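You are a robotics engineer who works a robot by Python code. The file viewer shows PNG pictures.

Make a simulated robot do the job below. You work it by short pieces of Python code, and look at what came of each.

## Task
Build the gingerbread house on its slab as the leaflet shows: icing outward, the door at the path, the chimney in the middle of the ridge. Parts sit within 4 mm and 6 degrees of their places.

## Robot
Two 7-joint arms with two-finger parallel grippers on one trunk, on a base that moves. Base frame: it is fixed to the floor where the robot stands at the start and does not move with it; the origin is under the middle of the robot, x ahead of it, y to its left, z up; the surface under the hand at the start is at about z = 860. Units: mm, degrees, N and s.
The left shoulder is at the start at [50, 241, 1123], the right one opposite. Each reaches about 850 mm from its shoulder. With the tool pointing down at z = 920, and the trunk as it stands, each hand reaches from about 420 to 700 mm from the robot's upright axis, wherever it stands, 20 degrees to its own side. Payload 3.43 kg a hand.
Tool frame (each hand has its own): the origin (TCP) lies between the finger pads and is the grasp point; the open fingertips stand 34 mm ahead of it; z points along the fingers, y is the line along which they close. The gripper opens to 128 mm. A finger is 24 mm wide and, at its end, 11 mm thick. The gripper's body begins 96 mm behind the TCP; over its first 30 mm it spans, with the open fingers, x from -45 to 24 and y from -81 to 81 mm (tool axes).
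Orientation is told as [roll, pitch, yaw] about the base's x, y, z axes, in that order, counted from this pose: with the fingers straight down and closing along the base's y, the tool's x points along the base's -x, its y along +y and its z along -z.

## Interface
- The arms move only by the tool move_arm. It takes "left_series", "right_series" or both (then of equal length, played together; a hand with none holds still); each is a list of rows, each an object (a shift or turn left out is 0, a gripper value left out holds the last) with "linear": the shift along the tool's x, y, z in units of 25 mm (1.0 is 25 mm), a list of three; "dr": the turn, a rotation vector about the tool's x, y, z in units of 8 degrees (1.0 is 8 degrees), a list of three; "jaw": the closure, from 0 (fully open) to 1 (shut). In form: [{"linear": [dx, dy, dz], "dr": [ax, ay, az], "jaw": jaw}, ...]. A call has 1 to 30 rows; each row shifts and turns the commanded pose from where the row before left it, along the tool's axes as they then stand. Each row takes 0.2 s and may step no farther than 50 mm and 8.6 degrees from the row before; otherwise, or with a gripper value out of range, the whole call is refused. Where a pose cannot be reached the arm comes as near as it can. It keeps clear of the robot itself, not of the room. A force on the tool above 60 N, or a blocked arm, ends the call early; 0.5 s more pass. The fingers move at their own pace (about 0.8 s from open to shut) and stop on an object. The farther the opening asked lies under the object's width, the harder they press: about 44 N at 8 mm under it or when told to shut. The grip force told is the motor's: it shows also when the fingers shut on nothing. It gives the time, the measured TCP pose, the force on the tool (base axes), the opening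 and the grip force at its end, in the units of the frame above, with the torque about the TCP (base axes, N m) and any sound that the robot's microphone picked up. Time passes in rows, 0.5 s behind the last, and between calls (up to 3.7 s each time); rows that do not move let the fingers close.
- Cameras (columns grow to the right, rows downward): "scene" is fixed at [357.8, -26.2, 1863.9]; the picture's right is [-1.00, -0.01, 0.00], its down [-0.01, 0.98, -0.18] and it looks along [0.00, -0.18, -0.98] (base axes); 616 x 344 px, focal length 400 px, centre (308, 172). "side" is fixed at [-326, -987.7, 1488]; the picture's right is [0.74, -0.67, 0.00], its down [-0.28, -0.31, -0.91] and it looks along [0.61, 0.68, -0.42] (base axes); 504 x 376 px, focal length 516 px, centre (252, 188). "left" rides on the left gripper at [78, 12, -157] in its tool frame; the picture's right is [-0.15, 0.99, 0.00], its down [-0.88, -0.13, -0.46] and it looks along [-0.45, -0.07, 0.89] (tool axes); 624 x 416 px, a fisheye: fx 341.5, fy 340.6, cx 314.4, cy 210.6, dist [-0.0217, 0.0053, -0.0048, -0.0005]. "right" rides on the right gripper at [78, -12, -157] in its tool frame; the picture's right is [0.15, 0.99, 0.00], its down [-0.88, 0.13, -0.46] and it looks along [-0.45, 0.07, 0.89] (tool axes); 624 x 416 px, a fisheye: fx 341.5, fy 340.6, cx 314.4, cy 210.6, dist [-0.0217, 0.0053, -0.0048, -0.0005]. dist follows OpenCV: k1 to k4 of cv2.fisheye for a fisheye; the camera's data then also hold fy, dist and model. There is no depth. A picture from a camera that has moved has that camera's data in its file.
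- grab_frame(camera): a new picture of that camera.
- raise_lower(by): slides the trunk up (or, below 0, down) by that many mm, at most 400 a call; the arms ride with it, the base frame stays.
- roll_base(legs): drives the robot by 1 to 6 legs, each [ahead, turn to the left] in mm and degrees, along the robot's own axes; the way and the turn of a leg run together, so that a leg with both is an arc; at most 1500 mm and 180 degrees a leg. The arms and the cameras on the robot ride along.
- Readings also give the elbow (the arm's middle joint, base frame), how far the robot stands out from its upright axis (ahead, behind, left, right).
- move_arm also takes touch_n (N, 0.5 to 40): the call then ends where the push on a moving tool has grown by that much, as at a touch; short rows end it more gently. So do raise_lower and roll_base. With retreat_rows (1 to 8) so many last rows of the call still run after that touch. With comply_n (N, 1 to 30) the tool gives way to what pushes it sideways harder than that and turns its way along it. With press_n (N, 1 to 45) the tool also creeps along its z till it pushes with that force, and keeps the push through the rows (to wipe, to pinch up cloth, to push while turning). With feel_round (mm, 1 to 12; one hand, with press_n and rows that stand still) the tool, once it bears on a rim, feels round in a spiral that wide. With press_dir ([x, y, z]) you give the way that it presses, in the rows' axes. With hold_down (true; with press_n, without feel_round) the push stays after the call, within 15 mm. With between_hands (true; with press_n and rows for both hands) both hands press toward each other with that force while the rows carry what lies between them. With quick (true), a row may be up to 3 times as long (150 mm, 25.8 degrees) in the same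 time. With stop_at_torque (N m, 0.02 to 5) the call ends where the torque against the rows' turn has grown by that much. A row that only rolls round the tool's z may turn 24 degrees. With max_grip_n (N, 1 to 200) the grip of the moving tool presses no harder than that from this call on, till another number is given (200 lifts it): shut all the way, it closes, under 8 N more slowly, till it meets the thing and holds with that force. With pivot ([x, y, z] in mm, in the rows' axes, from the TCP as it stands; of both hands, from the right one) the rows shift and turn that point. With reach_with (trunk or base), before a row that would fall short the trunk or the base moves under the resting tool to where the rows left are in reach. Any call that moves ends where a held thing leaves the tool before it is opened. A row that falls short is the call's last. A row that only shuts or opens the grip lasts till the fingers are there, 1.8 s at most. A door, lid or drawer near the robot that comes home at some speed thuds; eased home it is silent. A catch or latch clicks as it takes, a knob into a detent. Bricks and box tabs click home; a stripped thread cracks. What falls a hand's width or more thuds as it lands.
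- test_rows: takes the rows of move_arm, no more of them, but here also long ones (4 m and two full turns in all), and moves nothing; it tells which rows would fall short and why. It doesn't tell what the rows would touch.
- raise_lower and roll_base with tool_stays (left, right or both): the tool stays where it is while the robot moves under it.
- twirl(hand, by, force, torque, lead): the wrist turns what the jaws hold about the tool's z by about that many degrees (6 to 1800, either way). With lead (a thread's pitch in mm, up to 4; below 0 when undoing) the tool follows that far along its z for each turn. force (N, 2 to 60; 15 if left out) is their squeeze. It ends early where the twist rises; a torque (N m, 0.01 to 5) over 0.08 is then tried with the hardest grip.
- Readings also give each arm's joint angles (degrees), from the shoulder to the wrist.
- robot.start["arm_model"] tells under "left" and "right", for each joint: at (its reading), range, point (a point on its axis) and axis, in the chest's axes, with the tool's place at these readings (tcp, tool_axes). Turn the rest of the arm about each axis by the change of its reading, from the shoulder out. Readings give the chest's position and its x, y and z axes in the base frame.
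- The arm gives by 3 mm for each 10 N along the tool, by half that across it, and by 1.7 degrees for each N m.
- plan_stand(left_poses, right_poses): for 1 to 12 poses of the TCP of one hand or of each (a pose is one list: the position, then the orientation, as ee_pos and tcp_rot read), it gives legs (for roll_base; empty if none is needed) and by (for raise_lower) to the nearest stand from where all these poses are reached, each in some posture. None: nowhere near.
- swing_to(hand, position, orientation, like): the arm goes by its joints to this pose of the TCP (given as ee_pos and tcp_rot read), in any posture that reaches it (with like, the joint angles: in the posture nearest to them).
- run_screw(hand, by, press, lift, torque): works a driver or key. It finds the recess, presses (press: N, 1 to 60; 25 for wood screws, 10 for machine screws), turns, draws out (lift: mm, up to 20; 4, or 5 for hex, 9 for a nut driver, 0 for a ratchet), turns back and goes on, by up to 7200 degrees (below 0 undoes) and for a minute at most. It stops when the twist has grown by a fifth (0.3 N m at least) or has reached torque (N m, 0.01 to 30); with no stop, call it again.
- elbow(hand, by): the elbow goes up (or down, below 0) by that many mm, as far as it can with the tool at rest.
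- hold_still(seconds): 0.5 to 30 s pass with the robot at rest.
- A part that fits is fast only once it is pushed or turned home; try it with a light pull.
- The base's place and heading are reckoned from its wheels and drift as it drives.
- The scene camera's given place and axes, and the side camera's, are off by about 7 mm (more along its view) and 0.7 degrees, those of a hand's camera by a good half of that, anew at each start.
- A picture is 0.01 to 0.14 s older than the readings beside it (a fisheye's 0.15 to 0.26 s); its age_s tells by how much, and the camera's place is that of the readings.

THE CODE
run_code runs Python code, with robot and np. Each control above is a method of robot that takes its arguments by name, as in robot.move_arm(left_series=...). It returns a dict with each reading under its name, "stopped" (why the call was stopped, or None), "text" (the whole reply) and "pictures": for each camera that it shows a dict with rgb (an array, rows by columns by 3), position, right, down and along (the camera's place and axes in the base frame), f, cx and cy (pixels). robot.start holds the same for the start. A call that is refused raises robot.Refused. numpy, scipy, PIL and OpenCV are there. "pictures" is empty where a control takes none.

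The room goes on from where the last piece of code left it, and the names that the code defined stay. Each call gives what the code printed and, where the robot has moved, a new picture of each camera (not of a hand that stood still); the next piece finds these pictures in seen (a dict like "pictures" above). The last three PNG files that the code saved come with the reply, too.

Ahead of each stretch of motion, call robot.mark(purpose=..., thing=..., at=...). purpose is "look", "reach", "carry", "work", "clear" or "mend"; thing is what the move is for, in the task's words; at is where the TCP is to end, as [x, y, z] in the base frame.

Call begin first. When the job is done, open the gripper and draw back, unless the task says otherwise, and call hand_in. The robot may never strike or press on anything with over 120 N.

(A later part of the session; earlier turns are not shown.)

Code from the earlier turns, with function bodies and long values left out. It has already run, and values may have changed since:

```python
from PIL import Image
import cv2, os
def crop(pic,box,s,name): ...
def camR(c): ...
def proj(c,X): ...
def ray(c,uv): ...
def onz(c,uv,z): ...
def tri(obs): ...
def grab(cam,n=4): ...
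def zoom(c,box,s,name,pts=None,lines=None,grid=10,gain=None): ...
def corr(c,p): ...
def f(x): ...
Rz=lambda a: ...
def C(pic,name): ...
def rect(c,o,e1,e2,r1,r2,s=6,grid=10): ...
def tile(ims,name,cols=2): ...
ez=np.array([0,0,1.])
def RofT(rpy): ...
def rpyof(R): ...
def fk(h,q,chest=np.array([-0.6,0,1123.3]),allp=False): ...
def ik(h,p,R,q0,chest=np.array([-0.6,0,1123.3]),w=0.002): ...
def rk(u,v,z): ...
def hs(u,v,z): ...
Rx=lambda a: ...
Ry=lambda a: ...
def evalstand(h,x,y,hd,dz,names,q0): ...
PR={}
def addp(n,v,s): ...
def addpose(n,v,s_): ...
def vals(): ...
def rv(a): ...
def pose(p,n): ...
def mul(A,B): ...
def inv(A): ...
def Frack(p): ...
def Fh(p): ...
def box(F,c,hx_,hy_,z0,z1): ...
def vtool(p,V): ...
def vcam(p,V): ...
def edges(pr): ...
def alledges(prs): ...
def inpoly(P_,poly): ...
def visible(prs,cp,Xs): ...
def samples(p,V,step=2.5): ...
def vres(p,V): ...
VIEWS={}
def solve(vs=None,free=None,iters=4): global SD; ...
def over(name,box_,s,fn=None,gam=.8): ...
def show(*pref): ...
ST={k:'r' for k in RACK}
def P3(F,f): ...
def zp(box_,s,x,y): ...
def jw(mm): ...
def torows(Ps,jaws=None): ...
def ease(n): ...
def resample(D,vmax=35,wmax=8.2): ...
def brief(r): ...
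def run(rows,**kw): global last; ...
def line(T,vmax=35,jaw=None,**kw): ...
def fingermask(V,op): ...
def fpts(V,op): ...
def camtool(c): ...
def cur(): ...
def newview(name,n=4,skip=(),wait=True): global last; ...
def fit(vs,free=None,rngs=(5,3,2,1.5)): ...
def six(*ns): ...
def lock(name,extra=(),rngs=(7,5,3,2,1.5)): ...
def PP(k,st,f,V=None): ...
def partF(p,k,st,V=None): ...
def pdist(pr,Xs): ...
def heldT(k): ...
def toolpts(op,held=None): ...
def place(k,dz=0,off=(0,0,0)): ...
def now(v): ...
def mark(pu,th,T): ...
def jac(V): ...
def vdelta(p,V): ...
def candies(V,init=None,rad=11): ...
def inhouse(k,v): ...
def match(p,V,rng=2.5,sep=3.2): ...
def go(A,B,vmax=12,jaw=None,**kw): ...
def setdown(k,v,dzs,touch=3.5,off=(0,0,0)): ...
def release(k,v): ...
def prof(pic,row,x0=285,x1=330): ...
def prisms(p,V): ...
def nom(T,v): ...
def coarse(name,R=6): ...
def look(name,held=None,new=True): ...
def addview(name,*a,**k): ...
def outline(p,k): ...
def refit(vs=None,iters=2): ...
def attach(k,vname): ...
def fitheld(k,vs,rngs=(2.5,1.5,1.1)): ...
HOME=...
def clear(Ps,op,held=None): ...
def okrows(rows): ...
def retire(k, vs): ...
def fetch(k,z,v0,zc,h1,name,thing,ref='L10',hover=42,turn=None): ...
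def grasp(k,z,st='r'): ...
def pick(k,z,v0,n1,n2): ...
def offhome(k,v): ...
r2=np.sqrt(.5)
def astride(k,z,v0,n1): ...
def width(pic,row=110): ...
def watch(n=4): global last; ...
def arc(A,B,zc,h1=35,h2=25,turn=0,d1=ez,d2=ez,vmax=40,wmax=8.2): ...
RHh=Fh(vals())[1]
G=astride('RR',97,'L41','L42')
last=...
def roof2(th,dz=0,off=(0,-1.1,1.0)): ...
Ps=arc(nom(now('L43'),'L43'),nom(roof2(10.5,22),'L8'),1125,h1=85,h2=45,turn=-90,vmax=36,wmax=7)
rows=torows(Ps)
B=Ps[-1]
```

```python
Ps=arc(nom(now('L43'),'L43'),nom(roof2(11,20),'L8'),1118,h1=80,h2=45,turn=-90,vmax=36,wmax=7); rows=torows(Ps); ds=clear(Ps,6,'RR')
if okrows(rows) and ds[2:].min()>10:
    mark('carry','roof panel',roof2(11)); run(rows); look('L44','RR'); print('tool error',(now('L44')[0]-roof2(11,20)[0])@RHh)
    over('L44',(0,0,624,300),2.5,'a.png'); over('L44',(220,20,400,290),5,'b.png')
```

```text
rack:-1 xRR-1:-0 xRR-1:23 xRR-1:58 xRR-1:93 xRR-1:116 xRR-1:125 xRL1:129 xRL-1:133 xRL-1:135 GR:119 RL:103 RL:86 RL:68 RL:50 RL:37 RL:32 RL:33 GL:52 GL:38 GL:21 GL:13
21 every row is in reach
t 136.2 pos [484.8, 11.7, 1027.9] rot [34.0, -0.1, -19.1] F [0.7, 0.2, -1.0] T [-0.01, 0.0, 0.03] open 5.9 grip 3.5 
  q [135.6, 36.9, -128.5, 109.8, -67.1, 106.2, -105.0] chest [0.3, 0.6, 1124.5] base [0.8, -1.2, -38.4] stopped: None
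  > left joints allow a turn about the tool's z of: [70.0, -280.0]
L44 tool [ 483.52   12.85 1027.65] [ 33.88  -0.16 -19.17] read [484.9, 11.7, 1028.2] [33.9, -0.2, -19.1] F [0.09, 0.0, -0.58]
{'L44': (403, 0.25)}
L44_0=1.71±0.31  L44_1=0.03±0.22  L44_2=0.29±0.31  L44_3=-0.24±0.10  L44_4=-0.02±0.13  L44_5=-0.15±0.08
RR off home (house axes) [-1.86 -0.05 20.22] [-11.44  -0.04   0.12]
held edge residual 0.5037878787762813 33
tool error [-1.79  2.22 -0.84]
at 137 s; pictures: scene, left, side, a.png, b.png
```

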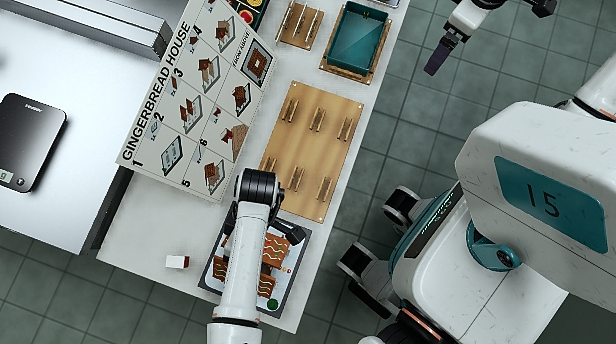

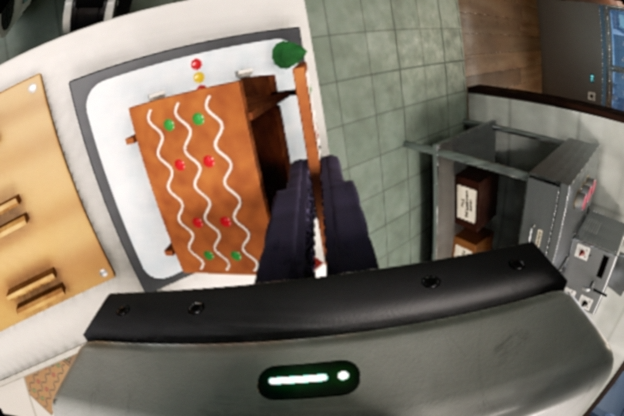

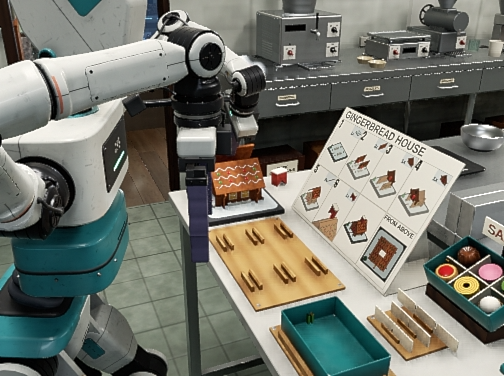

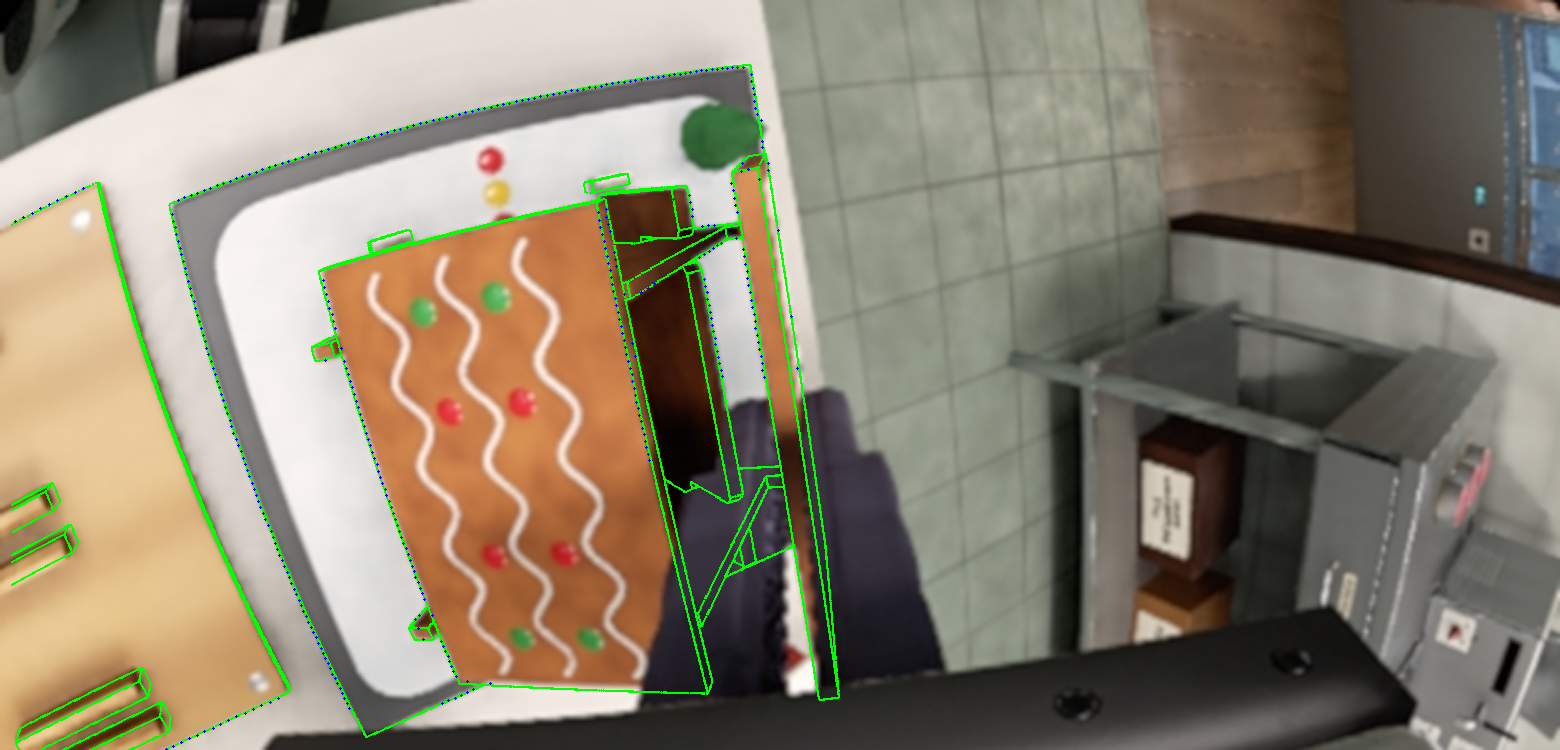

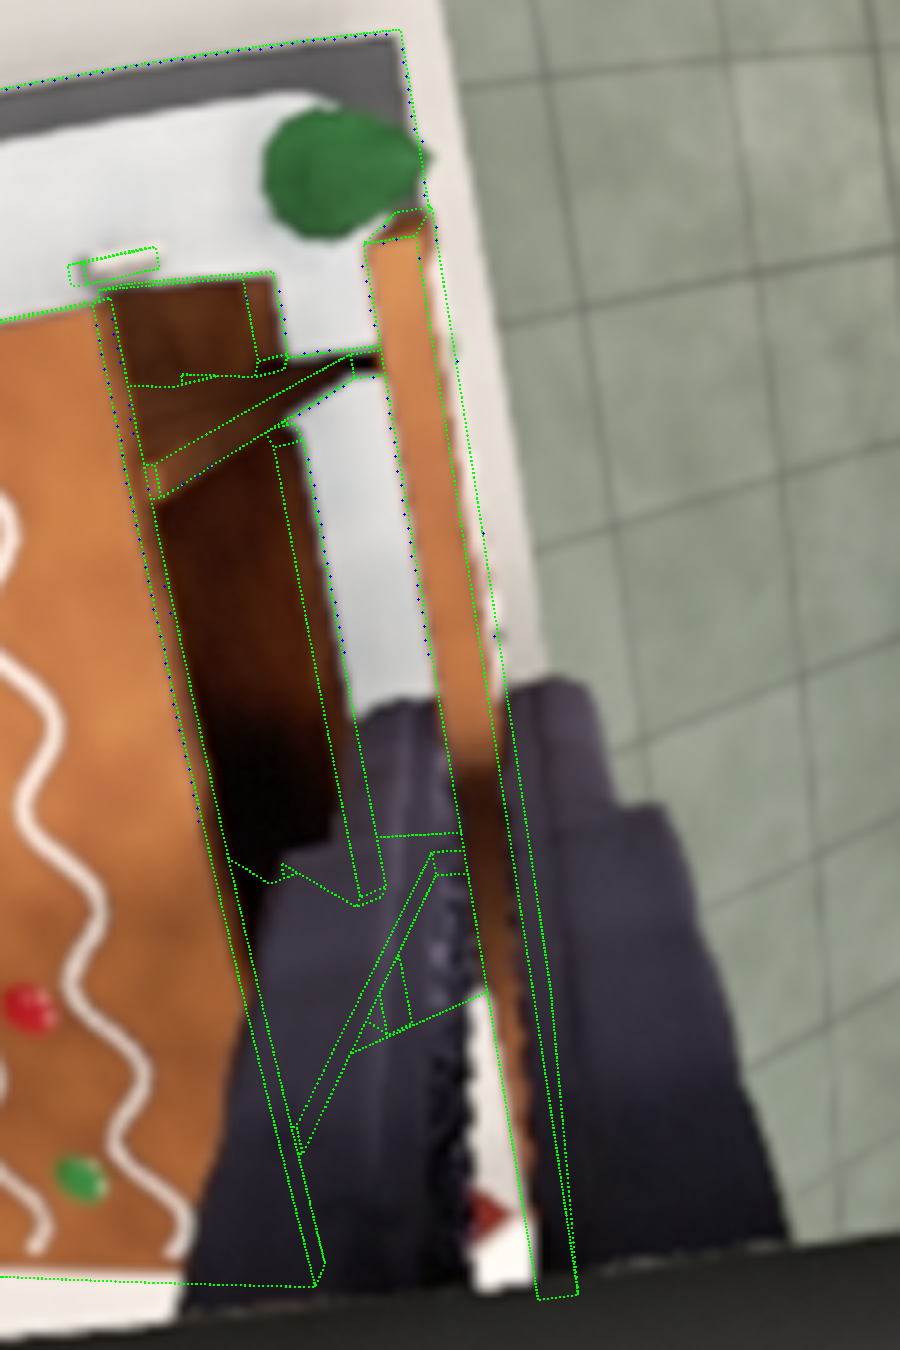

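```python
run(torows([now('L44')]+[roof2(11,dz,(-.2,-1.1,1.0)) for dz in (16,12,8.5,5.5,3.5,2,.8,-.4,-1.5,-2.6,-3.6)]),touch_n=2.2)
look('L45','RR'); print('tool error',(now('L45')[0]-roof2(11)[0])@RHh); clear([now('L45')],11.2)
over('L45',(100,20,400,290),4.5,'a.png'); zoom(grab('side'),(200,130,290,225),10,'b.png',grid=0)
```

```text
t 139.7 pos [486.2, 8.3, 1007.9] rot [34.4, -0.3, -19.4] F [-0.3, 0.3, 0.4] T [0.09, 0.03, -0.02] open 5.9 grip 3.7 
  q [132.9, 36.2, -128.9, 110.3, -68.9, 104.2, -103.6] chest [0.4, 0.6, 1124.4] base [0.8, -1.2, -38.4] stopped: stopped in row 11 (left hand): the force on the tool changed by as much as was asked; the commanded pose now lies on the row's line, as far along as the tool got
  > left joints allow a turn about the tool's z of: [70.0, -280.0]
  > stopped in row 11 (left hand): the force on the tool changed by as much as was asked; the commanded pose now lies on the row's line, as far along as the tool got
L45 tool [ 484.89    8.36 1006.65] [ 34.34  -0.22 -19.39] read [486.2, 8.4, 1008.0] [34.3, -0.2, -19.4] F [-0.03, 0.12, -0.01]
{'L45': (389, 0.13)}
L45_0=1.85±0.26  L45_1=0.54±0.18  L45_2=1.30±0.29  L45_3=-0.08±0.08  L45_4=0.10±0.14  L45_5=-0.17±0.08
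RR off home (house axes) [ 0.94 -2.5   0.87] [-10.86   0.09  -0.09]
held edge residual 0.2772727272501712 22
tool error [ 0.95 -1.05 -0.74]
RL:3
at 140 s; pictures: scene, left, side, a.png, b.png
```

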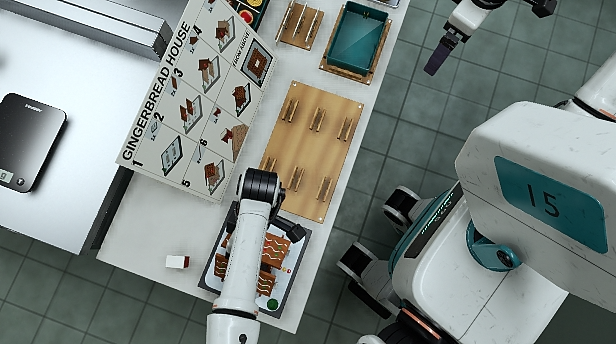

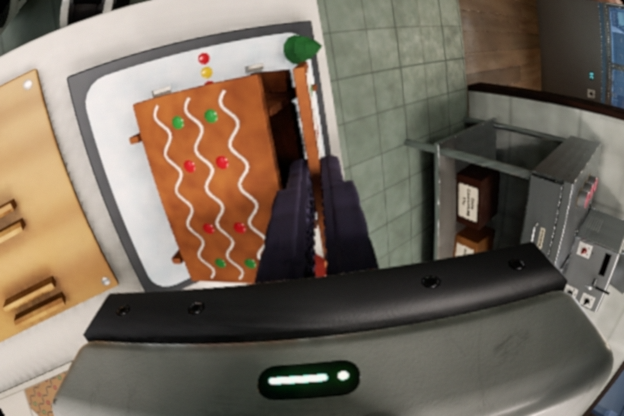

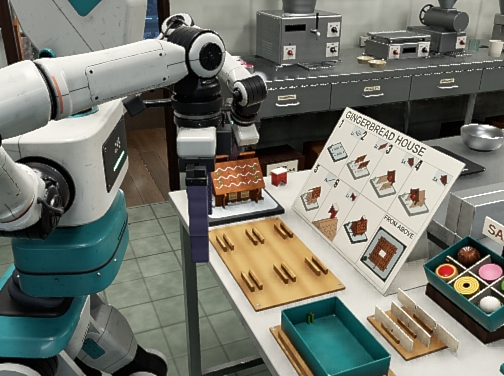

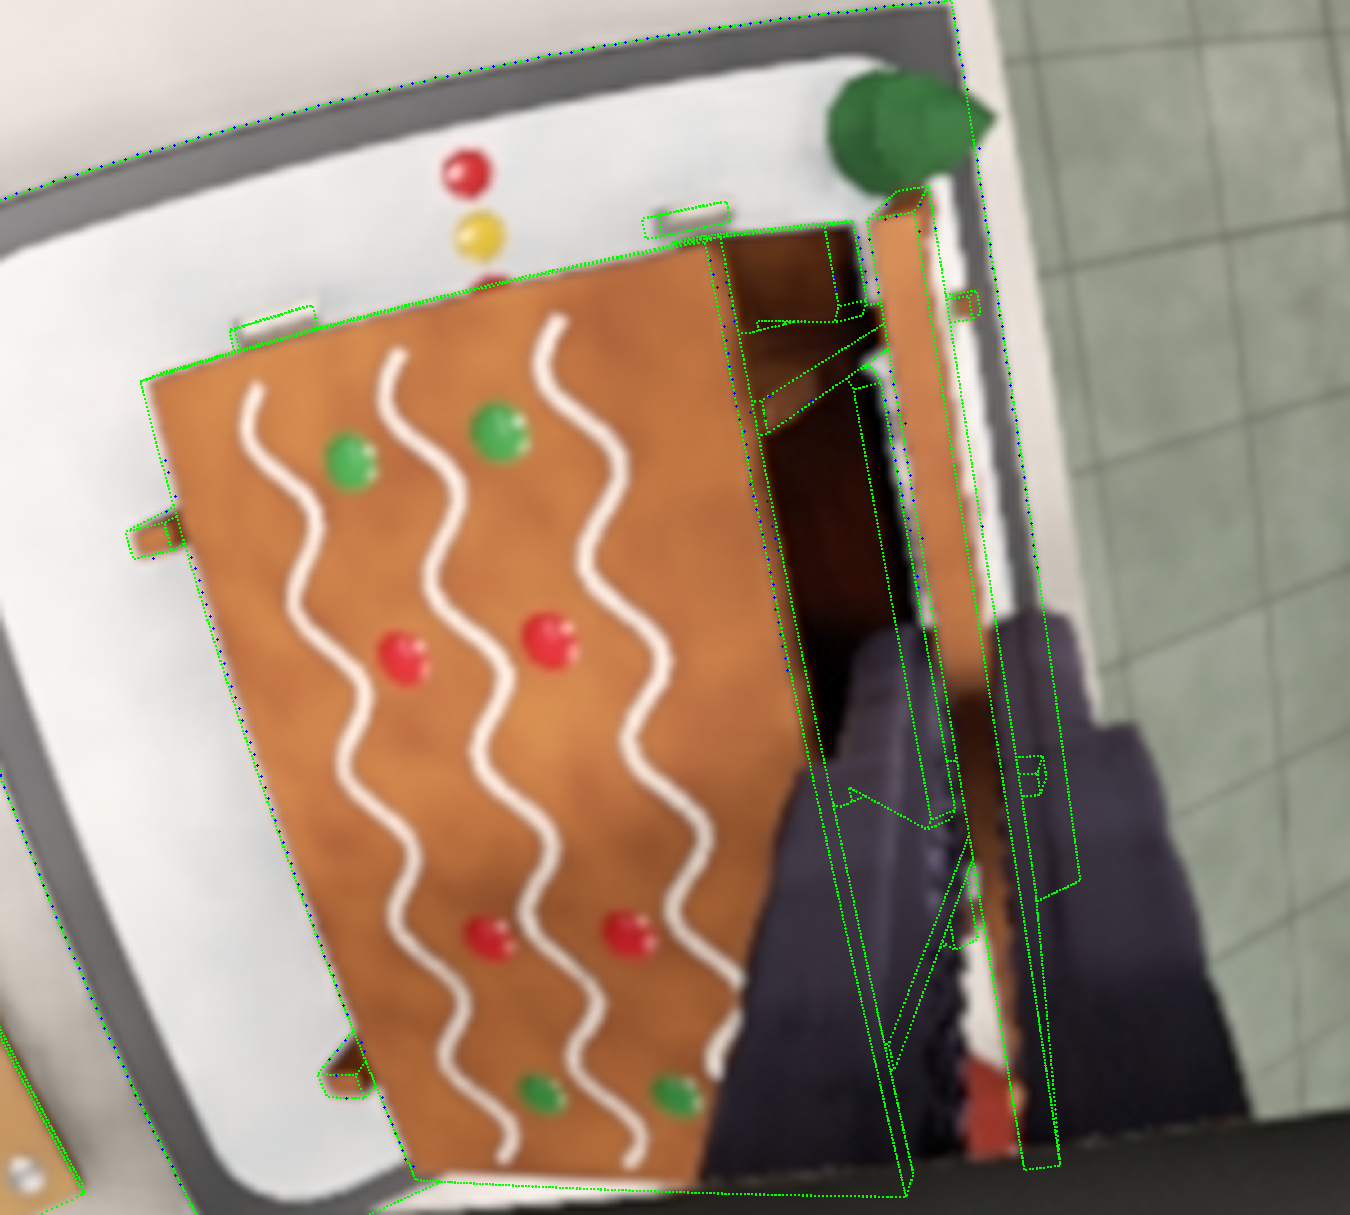

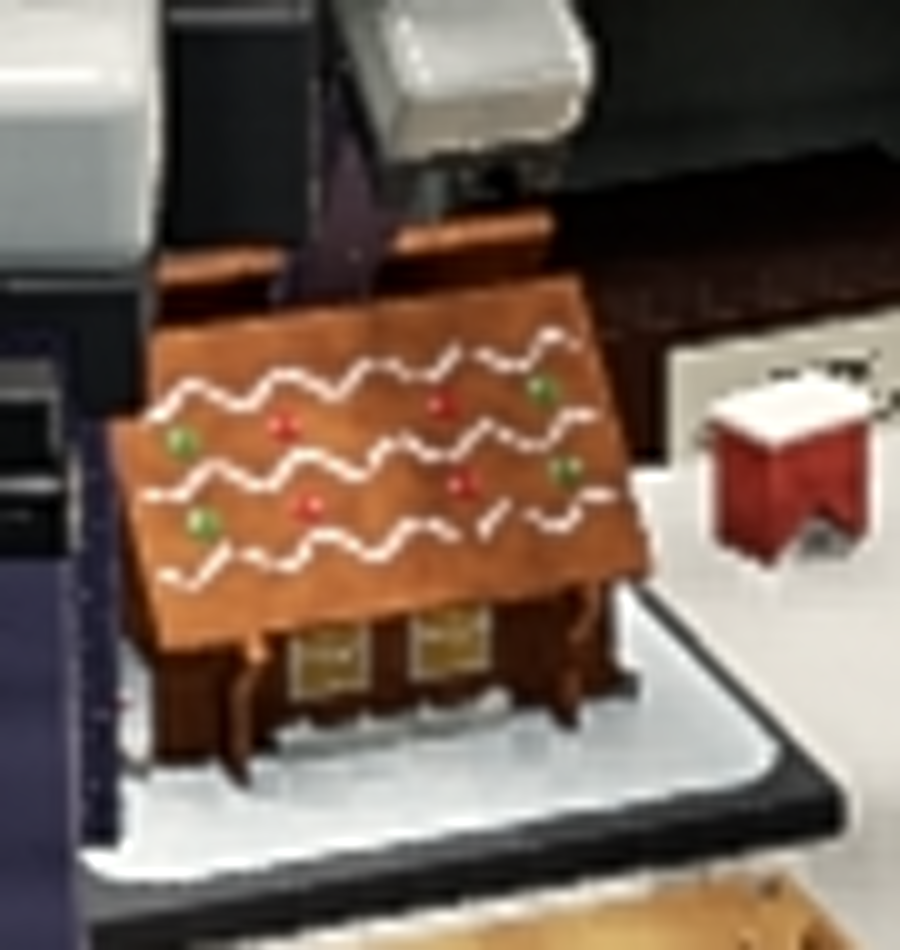

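```python
A=now('L45'); mark('clear','roof panel',(A[0]-A[1][:,2]*42,A[1]))
run([dict(jaw=jw(10.6))])
print(last['left_opening'])
if 8.5<last['left_opening']<13:
    run([dict(linear=[0,0,-d/25]) for d in (2,3.5,4,4,3.5,3,3,3,5,7,4)])
    retire('RR',['L44','L45']); addpose('RRh',[0,0,0,0,0,0],[3,3,3,2,3,2]); ST['RR']='h'; PR['thRR']=[6.1,6.1,.3]
    H=HOME['RR'](vals()); 
    for i,x in enumerate(H[1].T@[.9,-1.2,1.0]): PR[f'RRh_{i}'][0]=PR[f'RRh_{i}'][1]=x
    V=newview('L46',skip=('RR',)); look('L46',new=False); V['skip']=()
    over('L46',(100,20,400,290),4.5,'a.png'); zoom(grab('side'),(200,130,290,225),10,'b.png',grid=0)
```

```text
t 140.7 pos [486.2, 8.3, 1007.9] rot [34.4, -0.3, -19.4] F [0.8, -0.6, 0.2] T [-0.02, 0.01, 0.02] open 10.8 grip 0.2 
  q [132.9, 36.2, -128.9, 110.3, -68.9, 104.2, -103.6] chest [0.4, 0.6, 1124.4] base [0.8, -1.2, -38.4] stopped: None
  > left_mean force: [0.22, 0.22, 0.46]
  > right_mean force: [-0.02, -0.1, 0.04]
  > left joints allow a turn about the tool's z of: [70.0, -280.0]
10.8
t 143.4 pos [476.9, -13.9, 1041.1] rot [34.2, -0.3, -19.4] F [-0.3, -0.7, 0.7] T [-0.01, 0.01, 0.0] open 10.8 grip 0.1 
  q [134.3, 32.5, -125.3, 105.6, -64.8, 108.0, -104.5] chest [0.4, 0.6, 1124.5] base [0.8, -1.2, -38.4] stopped: None
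  > left joints allow a turn about the tool's z of: [70.0, -280.0]
L46 tool [ 476.46  -14.08 1041.61] [ 34.35  -0.19 -19.43] read [476.9, -13.9, 1041.0] [34.2, -0.3, -19.4] F [0.0, 0.18, -0.25]
{'L46': (351, 0.12)}
L46_0=1.67±0.56  L46_1=0.78±0.35  L46_2=0.34±0.32  L46_3=-0.00±0.12  L46_4=-0.13±0.19  L46_5=-0.09±0.08
at 144 s; pictures: scene, left, side, a.png, b.png
```

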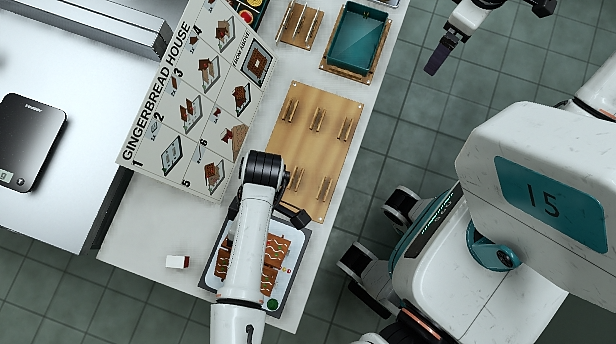

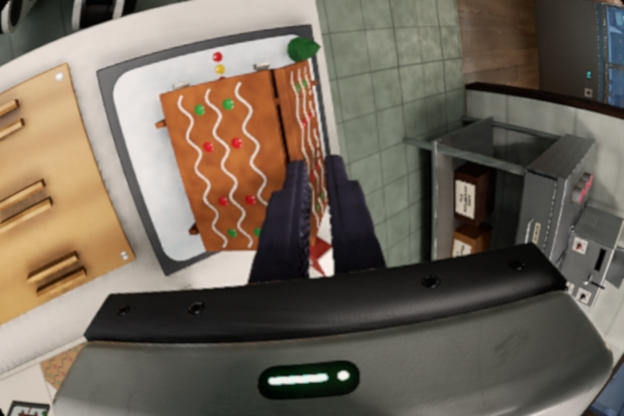

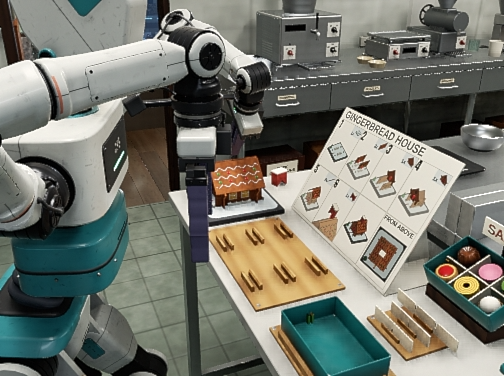

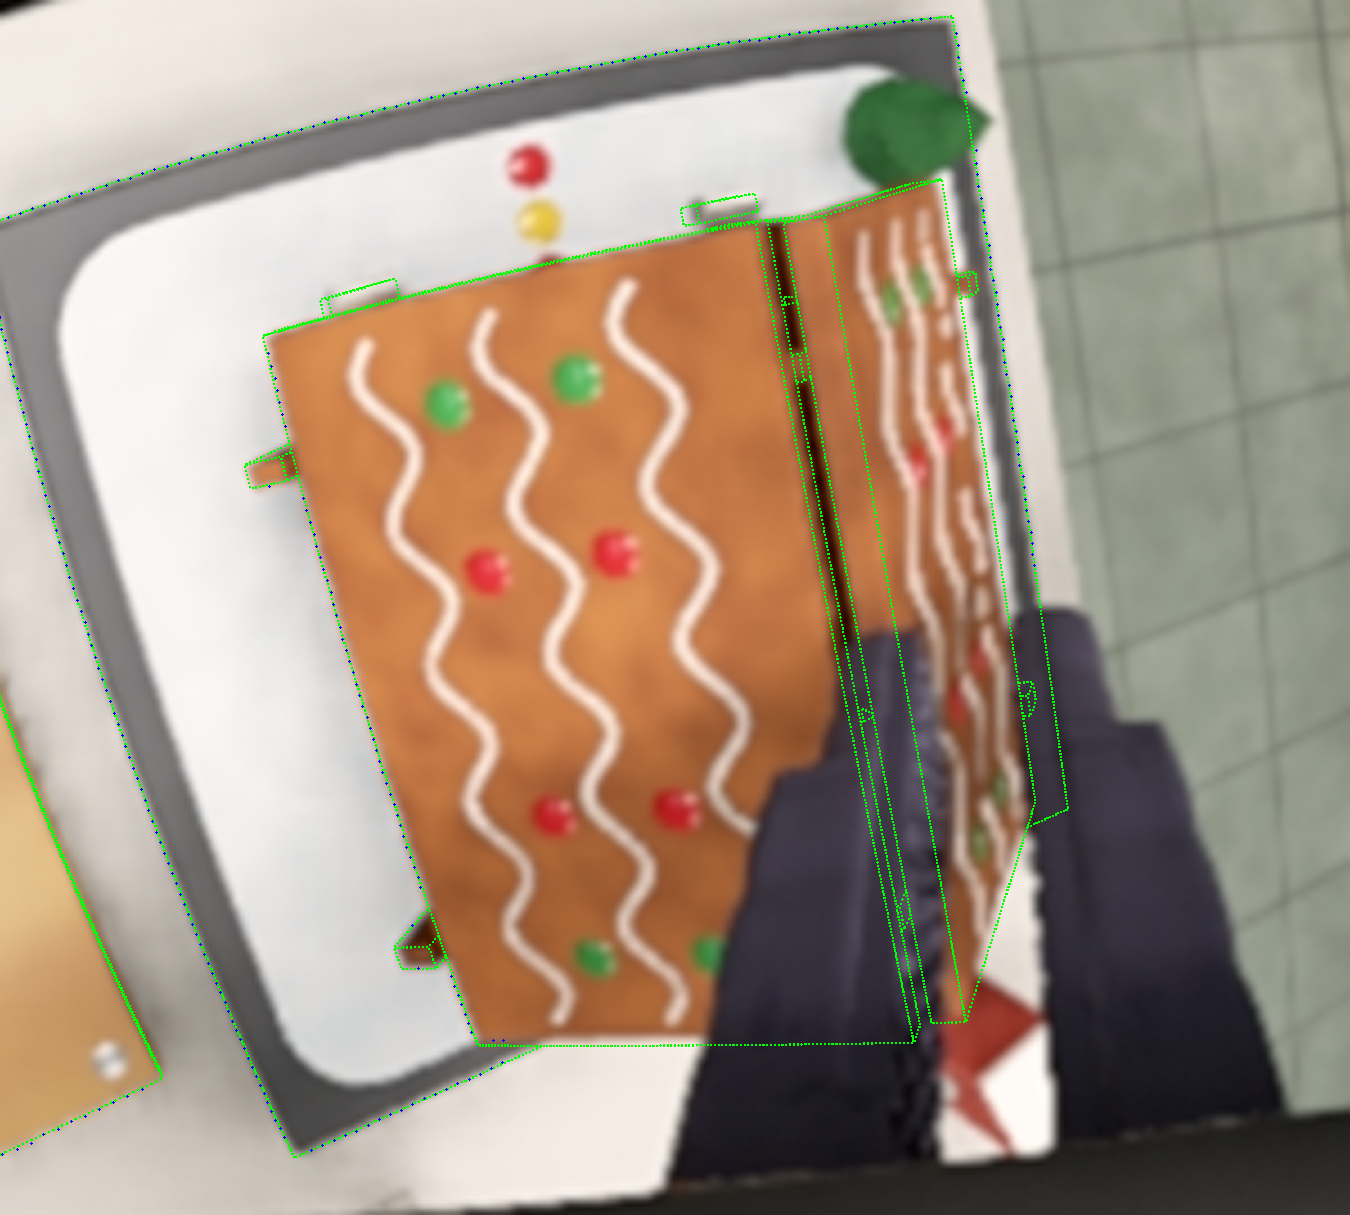

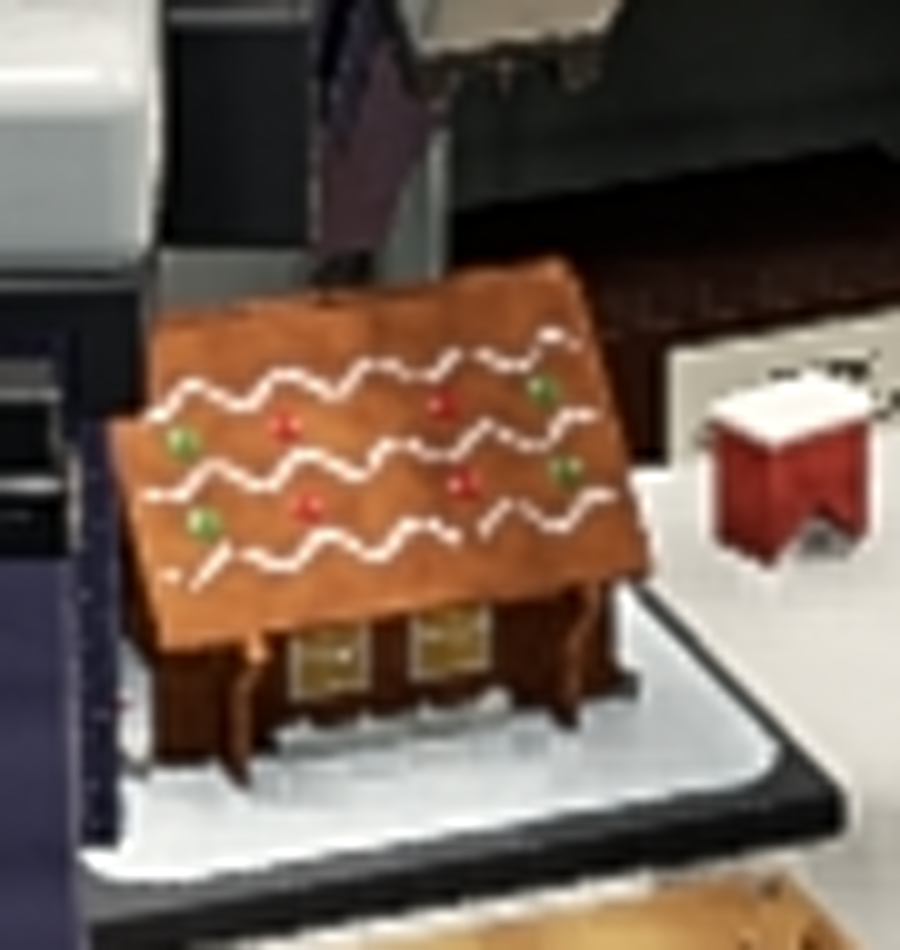

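```python
p=vals(); ims=[]
for v,b,s_ in (('L25',(415,5,505,80),8),('L32',(85,212,175,287),8),('C0',(155,243,200,280),16),('D1',(260,160,300,193),18)):
    zoom(VIEWS[v]['pic'],b,s_,'t.png',grid=10); ims.append(Image.open('t.png').copy())
os.remove('t.png'); tile(ims,'a.png')
```

```text
at 144 s; pictures: a.png
```

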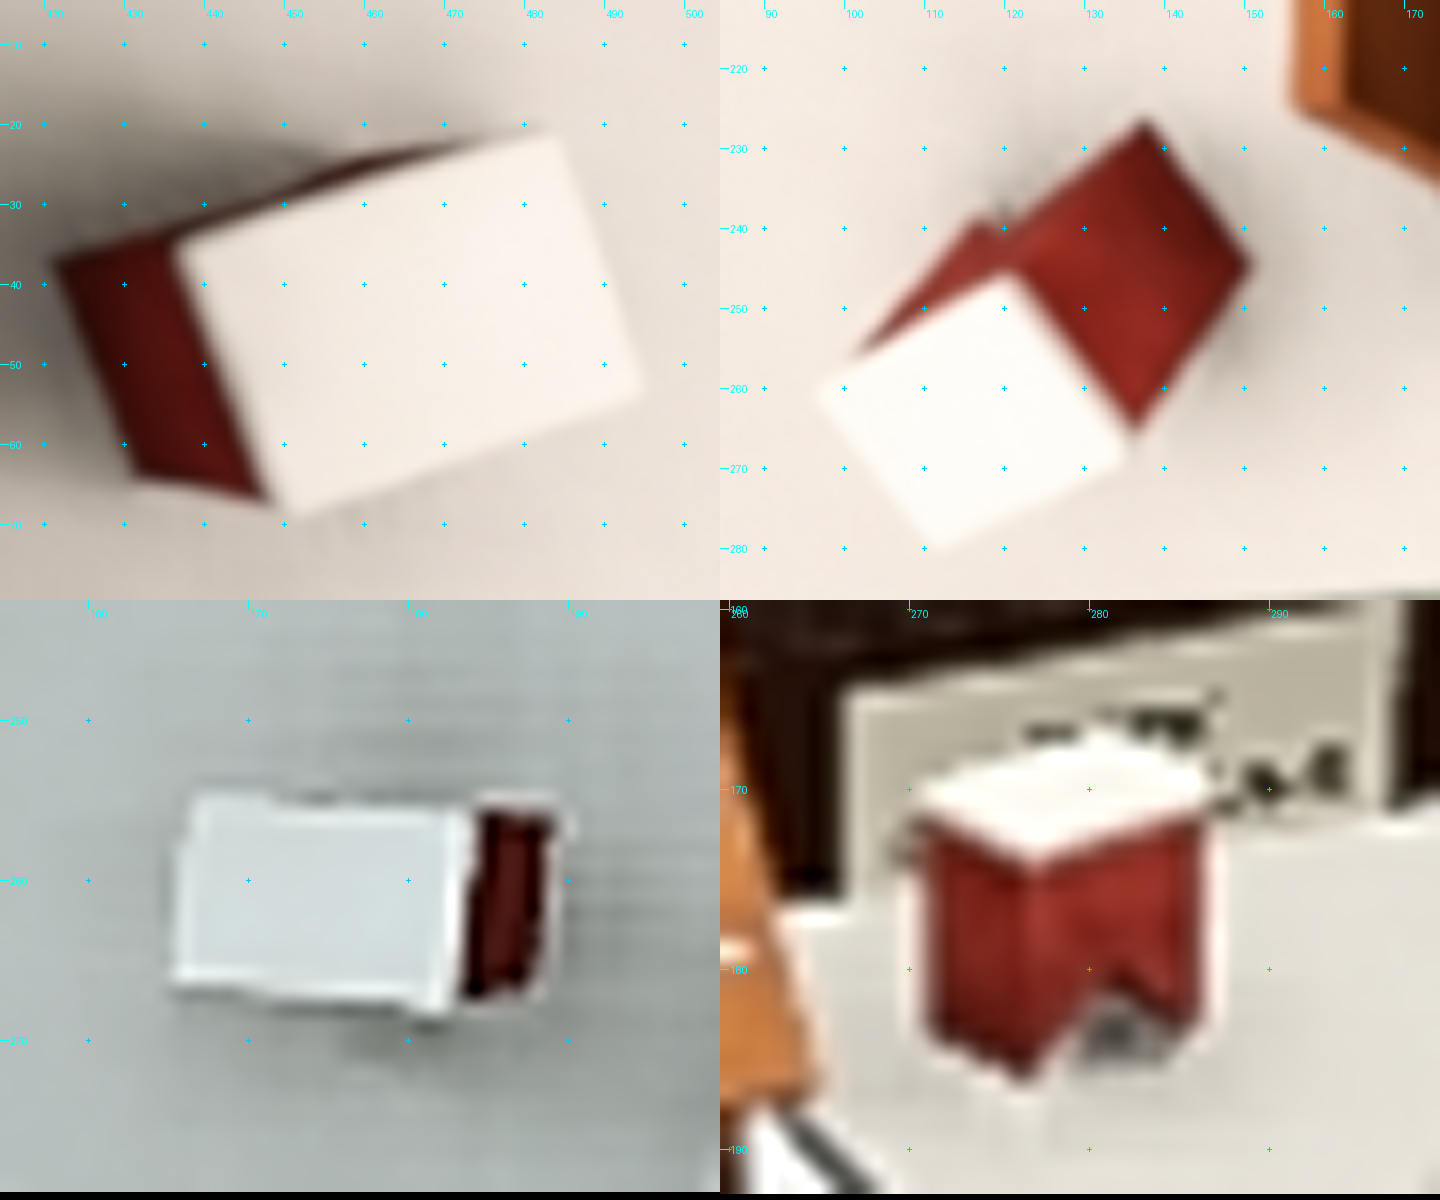

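```python
import inspect
p=vals()
def T3(obs):
    return tri([(vcam(p,VIEWS[v]),uv) for v,uv in obs.items()])
obs={
'cap far+y':dict(L25=(484,21),L32=(112,280),C0=(165.2,266.7),D1=(281,166.7)),
'cap far-y':dict(L25=(495,53.5),L32=(96,260),C0=(166.5,254.7),D1=(287,169.5)),
'cap near-y':dict(L25=(449.5,68),L32=(120.7,245),C0=(184,255.7),D1=(276.8,174)),
'cap near+y':dict(L25=(436,35),L32=(136.3,267),C0=(183,268.3),D1=(270.5,171.3)),
'bot near-y':dict(L25=(431,64.5),L32=(137.7,226),D1=(276.3,186.7)),
'bot near+y':dict(L25=(420.5,37),L32=(151.3,244.5),D1=(270.7,183.3)),
'bot far-y':dict(L32=(117,238.7),D1=(286.7,183)),
}
for k,o in obs.items():
    print(k,T3(o))
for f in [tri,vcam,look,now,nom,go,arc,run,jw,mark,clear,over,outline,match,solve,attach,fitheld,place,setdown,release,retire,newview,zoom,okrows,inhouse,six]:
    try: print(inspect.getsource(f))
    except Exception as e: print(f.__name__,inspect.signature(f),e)
```

```text
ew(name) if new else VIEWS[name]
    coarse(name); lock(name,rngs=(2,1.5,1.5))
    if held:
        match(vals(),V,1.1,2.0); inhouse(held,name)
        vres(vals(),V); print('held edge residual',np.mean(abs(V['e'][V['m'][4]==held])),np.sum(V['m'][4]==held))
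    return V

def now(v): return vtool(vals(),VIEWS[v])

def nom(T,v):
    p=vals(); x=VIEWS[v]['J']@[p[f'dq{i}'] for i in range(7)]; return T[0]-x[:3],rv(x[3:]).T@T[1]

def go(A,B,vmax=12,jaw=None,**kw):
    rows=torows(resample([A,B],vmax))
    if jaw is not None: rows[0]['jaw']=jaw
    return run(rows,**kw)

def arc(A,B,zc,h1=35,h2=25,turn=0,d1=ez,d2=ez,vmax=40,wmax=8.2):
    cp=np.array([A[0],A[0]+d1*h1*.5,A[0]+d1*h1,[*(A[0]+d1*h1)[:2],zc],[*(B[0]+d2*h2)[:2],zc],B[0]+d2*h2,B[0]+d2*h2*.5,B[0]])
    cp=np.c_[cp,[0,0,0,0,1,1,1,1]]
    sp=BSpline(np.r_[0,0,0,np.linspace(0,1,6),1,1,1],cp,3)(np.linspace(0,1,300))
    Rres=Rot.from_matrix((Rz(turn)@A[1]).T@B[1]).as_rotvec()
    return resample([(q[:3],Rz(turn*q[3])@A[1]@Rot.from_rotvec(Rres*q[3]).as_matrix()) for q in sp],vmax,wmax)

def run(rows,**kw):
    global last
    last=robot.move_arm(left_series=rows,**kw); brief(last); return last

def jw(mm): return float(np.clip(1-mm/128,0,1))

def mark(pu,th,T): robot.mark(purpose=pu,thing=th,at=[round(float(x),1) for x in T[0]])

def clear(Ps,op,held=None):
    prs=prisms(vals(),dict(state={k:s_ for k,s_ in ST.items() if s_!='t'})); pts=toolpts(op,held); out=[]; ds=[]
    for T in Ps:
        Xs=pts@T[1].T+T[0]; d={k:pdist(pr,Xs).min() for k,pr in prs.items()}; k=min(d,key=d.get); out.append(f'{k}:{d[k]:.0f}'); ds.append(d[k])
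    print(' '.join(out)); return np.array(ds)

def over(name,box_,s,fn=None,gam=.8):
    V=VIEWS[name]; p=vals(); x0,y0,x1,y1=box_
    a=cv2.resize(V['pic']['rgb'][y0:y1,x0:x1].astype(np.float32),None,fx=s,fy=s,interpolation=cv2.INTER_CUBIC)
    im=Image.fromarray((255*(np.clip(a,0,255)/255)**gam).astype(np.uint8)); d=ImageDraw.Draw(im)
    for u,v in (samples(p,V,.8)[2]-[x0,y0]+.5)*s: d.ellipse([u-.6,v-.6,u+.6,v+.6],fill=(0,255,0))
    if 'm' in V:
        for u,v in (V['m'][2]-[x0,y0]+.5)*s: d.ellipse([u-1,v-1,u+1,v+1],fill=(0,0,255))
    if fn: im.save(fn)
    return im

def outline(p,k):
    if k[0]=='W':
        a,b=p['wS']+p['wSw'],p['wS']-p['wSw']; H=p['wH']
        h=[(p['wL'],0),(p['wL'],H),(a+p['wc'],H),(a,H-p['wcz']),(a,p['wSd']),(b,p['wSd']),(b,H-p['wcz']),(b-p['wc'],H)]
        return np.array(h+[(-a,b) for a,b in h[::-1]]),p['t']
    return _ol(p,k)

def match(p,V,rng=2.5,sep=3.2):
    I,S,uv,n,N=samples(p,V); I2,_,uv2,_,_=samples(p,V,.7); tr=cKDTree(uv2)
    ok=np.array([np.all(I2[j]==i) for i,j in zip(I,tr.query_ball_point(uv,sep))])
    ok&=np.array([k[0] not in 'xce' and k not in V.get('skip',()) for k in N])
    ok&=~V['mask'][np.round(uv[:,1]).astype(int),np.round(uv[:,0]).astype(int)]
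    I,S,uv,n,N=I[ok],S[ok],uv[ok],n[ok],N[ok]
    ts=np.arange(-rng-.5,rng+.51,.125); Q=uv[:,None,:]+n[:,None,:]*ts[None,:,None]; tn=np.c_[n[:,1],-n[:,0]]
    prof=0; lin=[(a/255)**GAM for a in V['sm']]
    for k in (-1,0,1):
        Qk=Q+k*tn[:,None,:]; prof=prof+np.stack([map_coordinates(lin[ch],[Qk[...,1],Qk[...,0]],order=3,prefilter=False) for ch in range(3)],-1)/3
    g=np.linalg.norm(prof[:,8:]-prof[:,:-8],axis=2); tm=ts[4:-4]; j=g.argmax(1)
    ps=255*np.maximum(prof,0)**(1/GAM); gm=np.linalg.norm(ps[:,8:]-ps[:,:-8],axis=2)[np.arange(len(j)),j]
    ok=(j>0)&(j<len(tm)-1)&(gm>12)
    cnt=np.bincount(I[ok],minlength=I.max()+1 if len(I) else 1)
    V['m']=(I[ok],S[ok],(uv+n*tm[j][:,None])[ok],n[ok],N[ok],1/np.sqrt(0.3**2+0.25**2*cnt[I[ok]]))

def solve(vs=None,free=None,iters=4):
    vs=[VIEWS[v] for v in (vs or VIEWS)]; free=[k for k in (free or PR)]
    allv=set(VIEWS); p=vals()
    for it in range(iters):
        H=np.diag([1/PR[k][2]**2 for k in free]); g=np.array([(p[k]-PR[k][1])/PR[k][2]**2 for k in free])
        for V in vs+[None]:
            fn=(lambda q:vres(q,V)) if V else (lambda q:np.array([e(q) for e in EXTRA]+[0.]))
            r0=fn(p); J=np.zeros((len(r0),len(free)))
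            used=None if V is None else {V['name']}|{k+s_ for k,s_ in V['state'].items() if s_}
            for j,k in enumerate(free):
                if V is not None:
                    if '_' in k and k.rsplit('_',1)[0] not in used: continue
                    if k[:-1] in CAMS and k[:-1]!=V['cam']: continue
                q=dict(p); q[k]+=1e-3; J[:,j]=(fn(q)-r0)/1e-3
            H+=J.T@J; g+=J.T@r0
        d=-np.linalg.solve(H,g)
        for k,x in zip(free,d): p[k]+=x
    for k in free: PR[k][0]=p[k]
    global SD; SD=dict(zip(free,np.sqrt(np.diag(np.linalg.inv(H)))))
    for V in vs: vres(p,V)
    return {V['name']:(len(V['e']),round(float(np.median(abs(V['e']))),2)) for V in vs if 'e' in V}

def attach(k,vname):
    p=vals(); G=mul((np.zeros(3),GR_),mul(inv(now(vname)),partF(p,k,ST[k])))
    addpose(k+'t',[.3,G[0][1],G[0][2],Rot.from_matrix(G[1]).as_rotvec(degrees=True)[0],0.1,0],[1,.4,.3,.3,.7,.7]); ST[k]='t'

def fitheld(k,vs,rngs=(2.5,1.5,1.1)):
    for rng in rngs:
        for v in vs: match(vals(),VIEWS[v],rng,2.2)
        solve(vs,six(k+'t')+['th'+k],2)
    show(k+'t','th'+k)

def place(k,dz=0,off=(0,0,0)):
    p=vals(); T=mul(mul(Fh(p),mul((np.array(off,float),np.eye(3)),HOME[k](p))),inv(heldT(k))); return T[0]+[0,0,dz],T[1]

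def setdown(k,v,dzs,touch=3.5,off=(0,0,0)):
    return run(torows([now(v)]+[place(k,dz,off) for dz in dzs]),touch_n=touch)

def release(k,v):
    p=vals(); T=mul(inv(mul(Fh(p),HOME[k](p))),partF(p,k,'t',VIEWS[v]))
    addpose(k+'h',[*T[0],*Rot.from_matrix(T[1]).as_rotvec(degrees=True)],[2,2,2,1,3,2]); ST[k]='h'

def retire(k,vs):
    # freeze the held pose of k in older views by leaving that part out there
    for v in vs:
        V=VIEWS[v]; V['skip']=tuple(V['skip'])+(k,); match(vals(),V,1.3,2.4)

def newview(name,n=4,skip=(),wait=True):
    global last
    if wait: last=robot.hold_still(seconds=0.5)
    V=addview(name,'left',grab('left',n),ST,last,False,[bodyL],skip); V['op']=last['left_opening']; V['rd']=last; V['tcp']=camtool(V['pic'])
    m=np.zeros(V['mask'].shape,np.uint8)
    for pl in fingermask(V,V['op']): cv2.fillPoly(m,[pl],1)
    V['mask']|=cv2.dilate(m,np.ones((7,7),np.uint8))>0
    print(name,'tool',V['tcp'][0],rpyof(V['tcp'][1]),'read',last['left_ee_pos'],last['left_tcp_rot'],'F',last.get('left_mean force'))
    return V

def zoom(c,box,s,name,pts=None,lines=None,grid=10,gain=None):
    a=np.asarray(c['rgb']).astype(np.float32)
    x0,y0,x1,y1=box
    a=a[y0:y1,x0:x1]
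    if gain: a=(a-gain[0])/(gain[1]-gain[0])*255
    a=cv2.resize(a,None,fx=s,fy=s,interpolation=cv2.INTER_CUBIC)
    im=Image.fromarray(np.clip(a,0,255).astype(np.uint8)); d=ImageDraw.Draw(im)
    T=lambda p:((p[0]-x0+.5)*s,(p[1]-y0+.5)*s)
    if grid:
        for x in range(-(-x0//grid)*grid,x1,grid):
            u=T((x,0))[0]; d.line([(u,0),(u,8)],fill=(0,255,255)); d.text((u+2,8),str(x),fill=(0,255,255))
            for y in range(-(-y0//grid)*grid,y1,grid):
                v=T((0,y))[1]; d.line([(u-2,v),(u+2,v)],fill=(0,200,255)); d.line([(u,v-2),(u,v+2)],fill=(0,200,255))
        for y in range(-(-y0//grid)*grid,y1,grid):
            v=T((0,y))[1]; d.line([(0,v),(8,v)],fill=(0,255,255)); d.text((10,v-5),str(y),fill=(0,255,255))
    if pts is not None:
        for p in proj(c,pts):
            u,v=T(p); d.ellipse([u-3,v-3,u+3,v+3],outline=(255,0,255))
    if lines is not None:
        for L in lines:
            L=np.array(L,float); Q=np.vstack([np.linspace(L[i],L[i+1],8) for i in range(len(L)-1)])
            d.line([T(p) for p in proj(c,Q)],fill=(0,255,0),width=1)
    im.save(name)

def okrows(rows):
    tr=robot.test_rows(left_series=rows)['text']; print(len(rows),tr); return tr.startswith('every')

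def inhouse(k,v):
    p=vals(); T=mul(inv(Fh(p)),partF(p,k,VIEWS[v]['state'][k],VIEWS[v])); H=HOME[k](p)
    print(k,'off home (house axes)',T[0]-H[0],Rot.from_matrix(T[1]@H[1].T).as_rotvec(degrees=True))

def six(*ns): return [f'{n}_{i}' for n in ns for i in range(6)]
at 144 s; pictures: none, as the robot has not moved
```

```python
for k,o in obs.items():
    print(k,T3(o))
```

```text
cap far+y (array([684.82,  30.42, 909.2 ]), [array([1.1, 0.3]), array([-0.5,  0.6]), array([-0.1, -0.1]), array([-0.5,  0.4])])
cap far-y (array([684.23,   3.72, 908.74]), [array([1.7, 1. ]), array([-0.2,  0.8]), array([0. , 0.1]), array([-0.4,  0.4])])
cap near-y (array([644.78,   5.4 , 904.38]), [array([1.6, 1.4]), array([-0.6,  0.9]), array([-0. ,  0.3]), array([-0.4,  0.5])])
cap near+y (array([645.  ,  32.62, 904.99]), [array([1.4, 0.4]), array([0.6, 0.4]), array([-0.2, -0.3]), array([-0.4,  0.1])])
bot near-y (array([644.74,   6.09, 864.49]), [array([1.7, 0.6]), array([-0. ,  0.2]), array([-0.5,  0.2])])
bot near+y (array([645.2 ,  31.17, 866.13]), [array([1.4, 0.9]), array([-0.5,  0.9]), array([-0.5,  0.4])])
bot far-y (array([685.23,   4.69, 864.32]), [array([-1.9,  0.8]), array([-0.6,  0.6])])
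at 144 s; pictures: none, as the robot has not moved
```

```python
sc=grab('scene',8); sd=grab('side',8); lf=grab('left',4)
Image.fromarray(np.clip(sc['rgb'],0,255).astype(np.uint8)).resize((1232,688),Image.BICUBIC).save('a.png')
zoom(sd,(220,110,340,220),9,'b.png',grid=10)
Image.fromarray(np.clip(lf['rgb'],0,255).astype(np.uint8)).resize((1248,832),Image.BICUBIC).save('c.png')
print(list(VIEWS))
```

```text
['L0', 'R0', 'L1', 'R1', 'D0', 'C0', 'L2', 'L3', 'L4', 'L5', 'L6', 'L7', 'L8', 'L9', 'L10', 'L11', 'L12', 'L13', 'L14', 'L15', 'L16', 'L17', 'L18', 'L19', 'L20', 'L21', 'L22', 'L23', 'L24', 'L25', 'L26', 'L27', 'L28', 'L29', 'L30', 'L31', 'L32', 'L33', 'L34', 'L35', 'L36', 'L37', 'L38', 'L39', 'L40', 'D1', 'C1', 'L41', 'L42', 'L43', 'L44', 'L45', 'L46']
at 144 s; pictures: a.png, b.png, c.png
```

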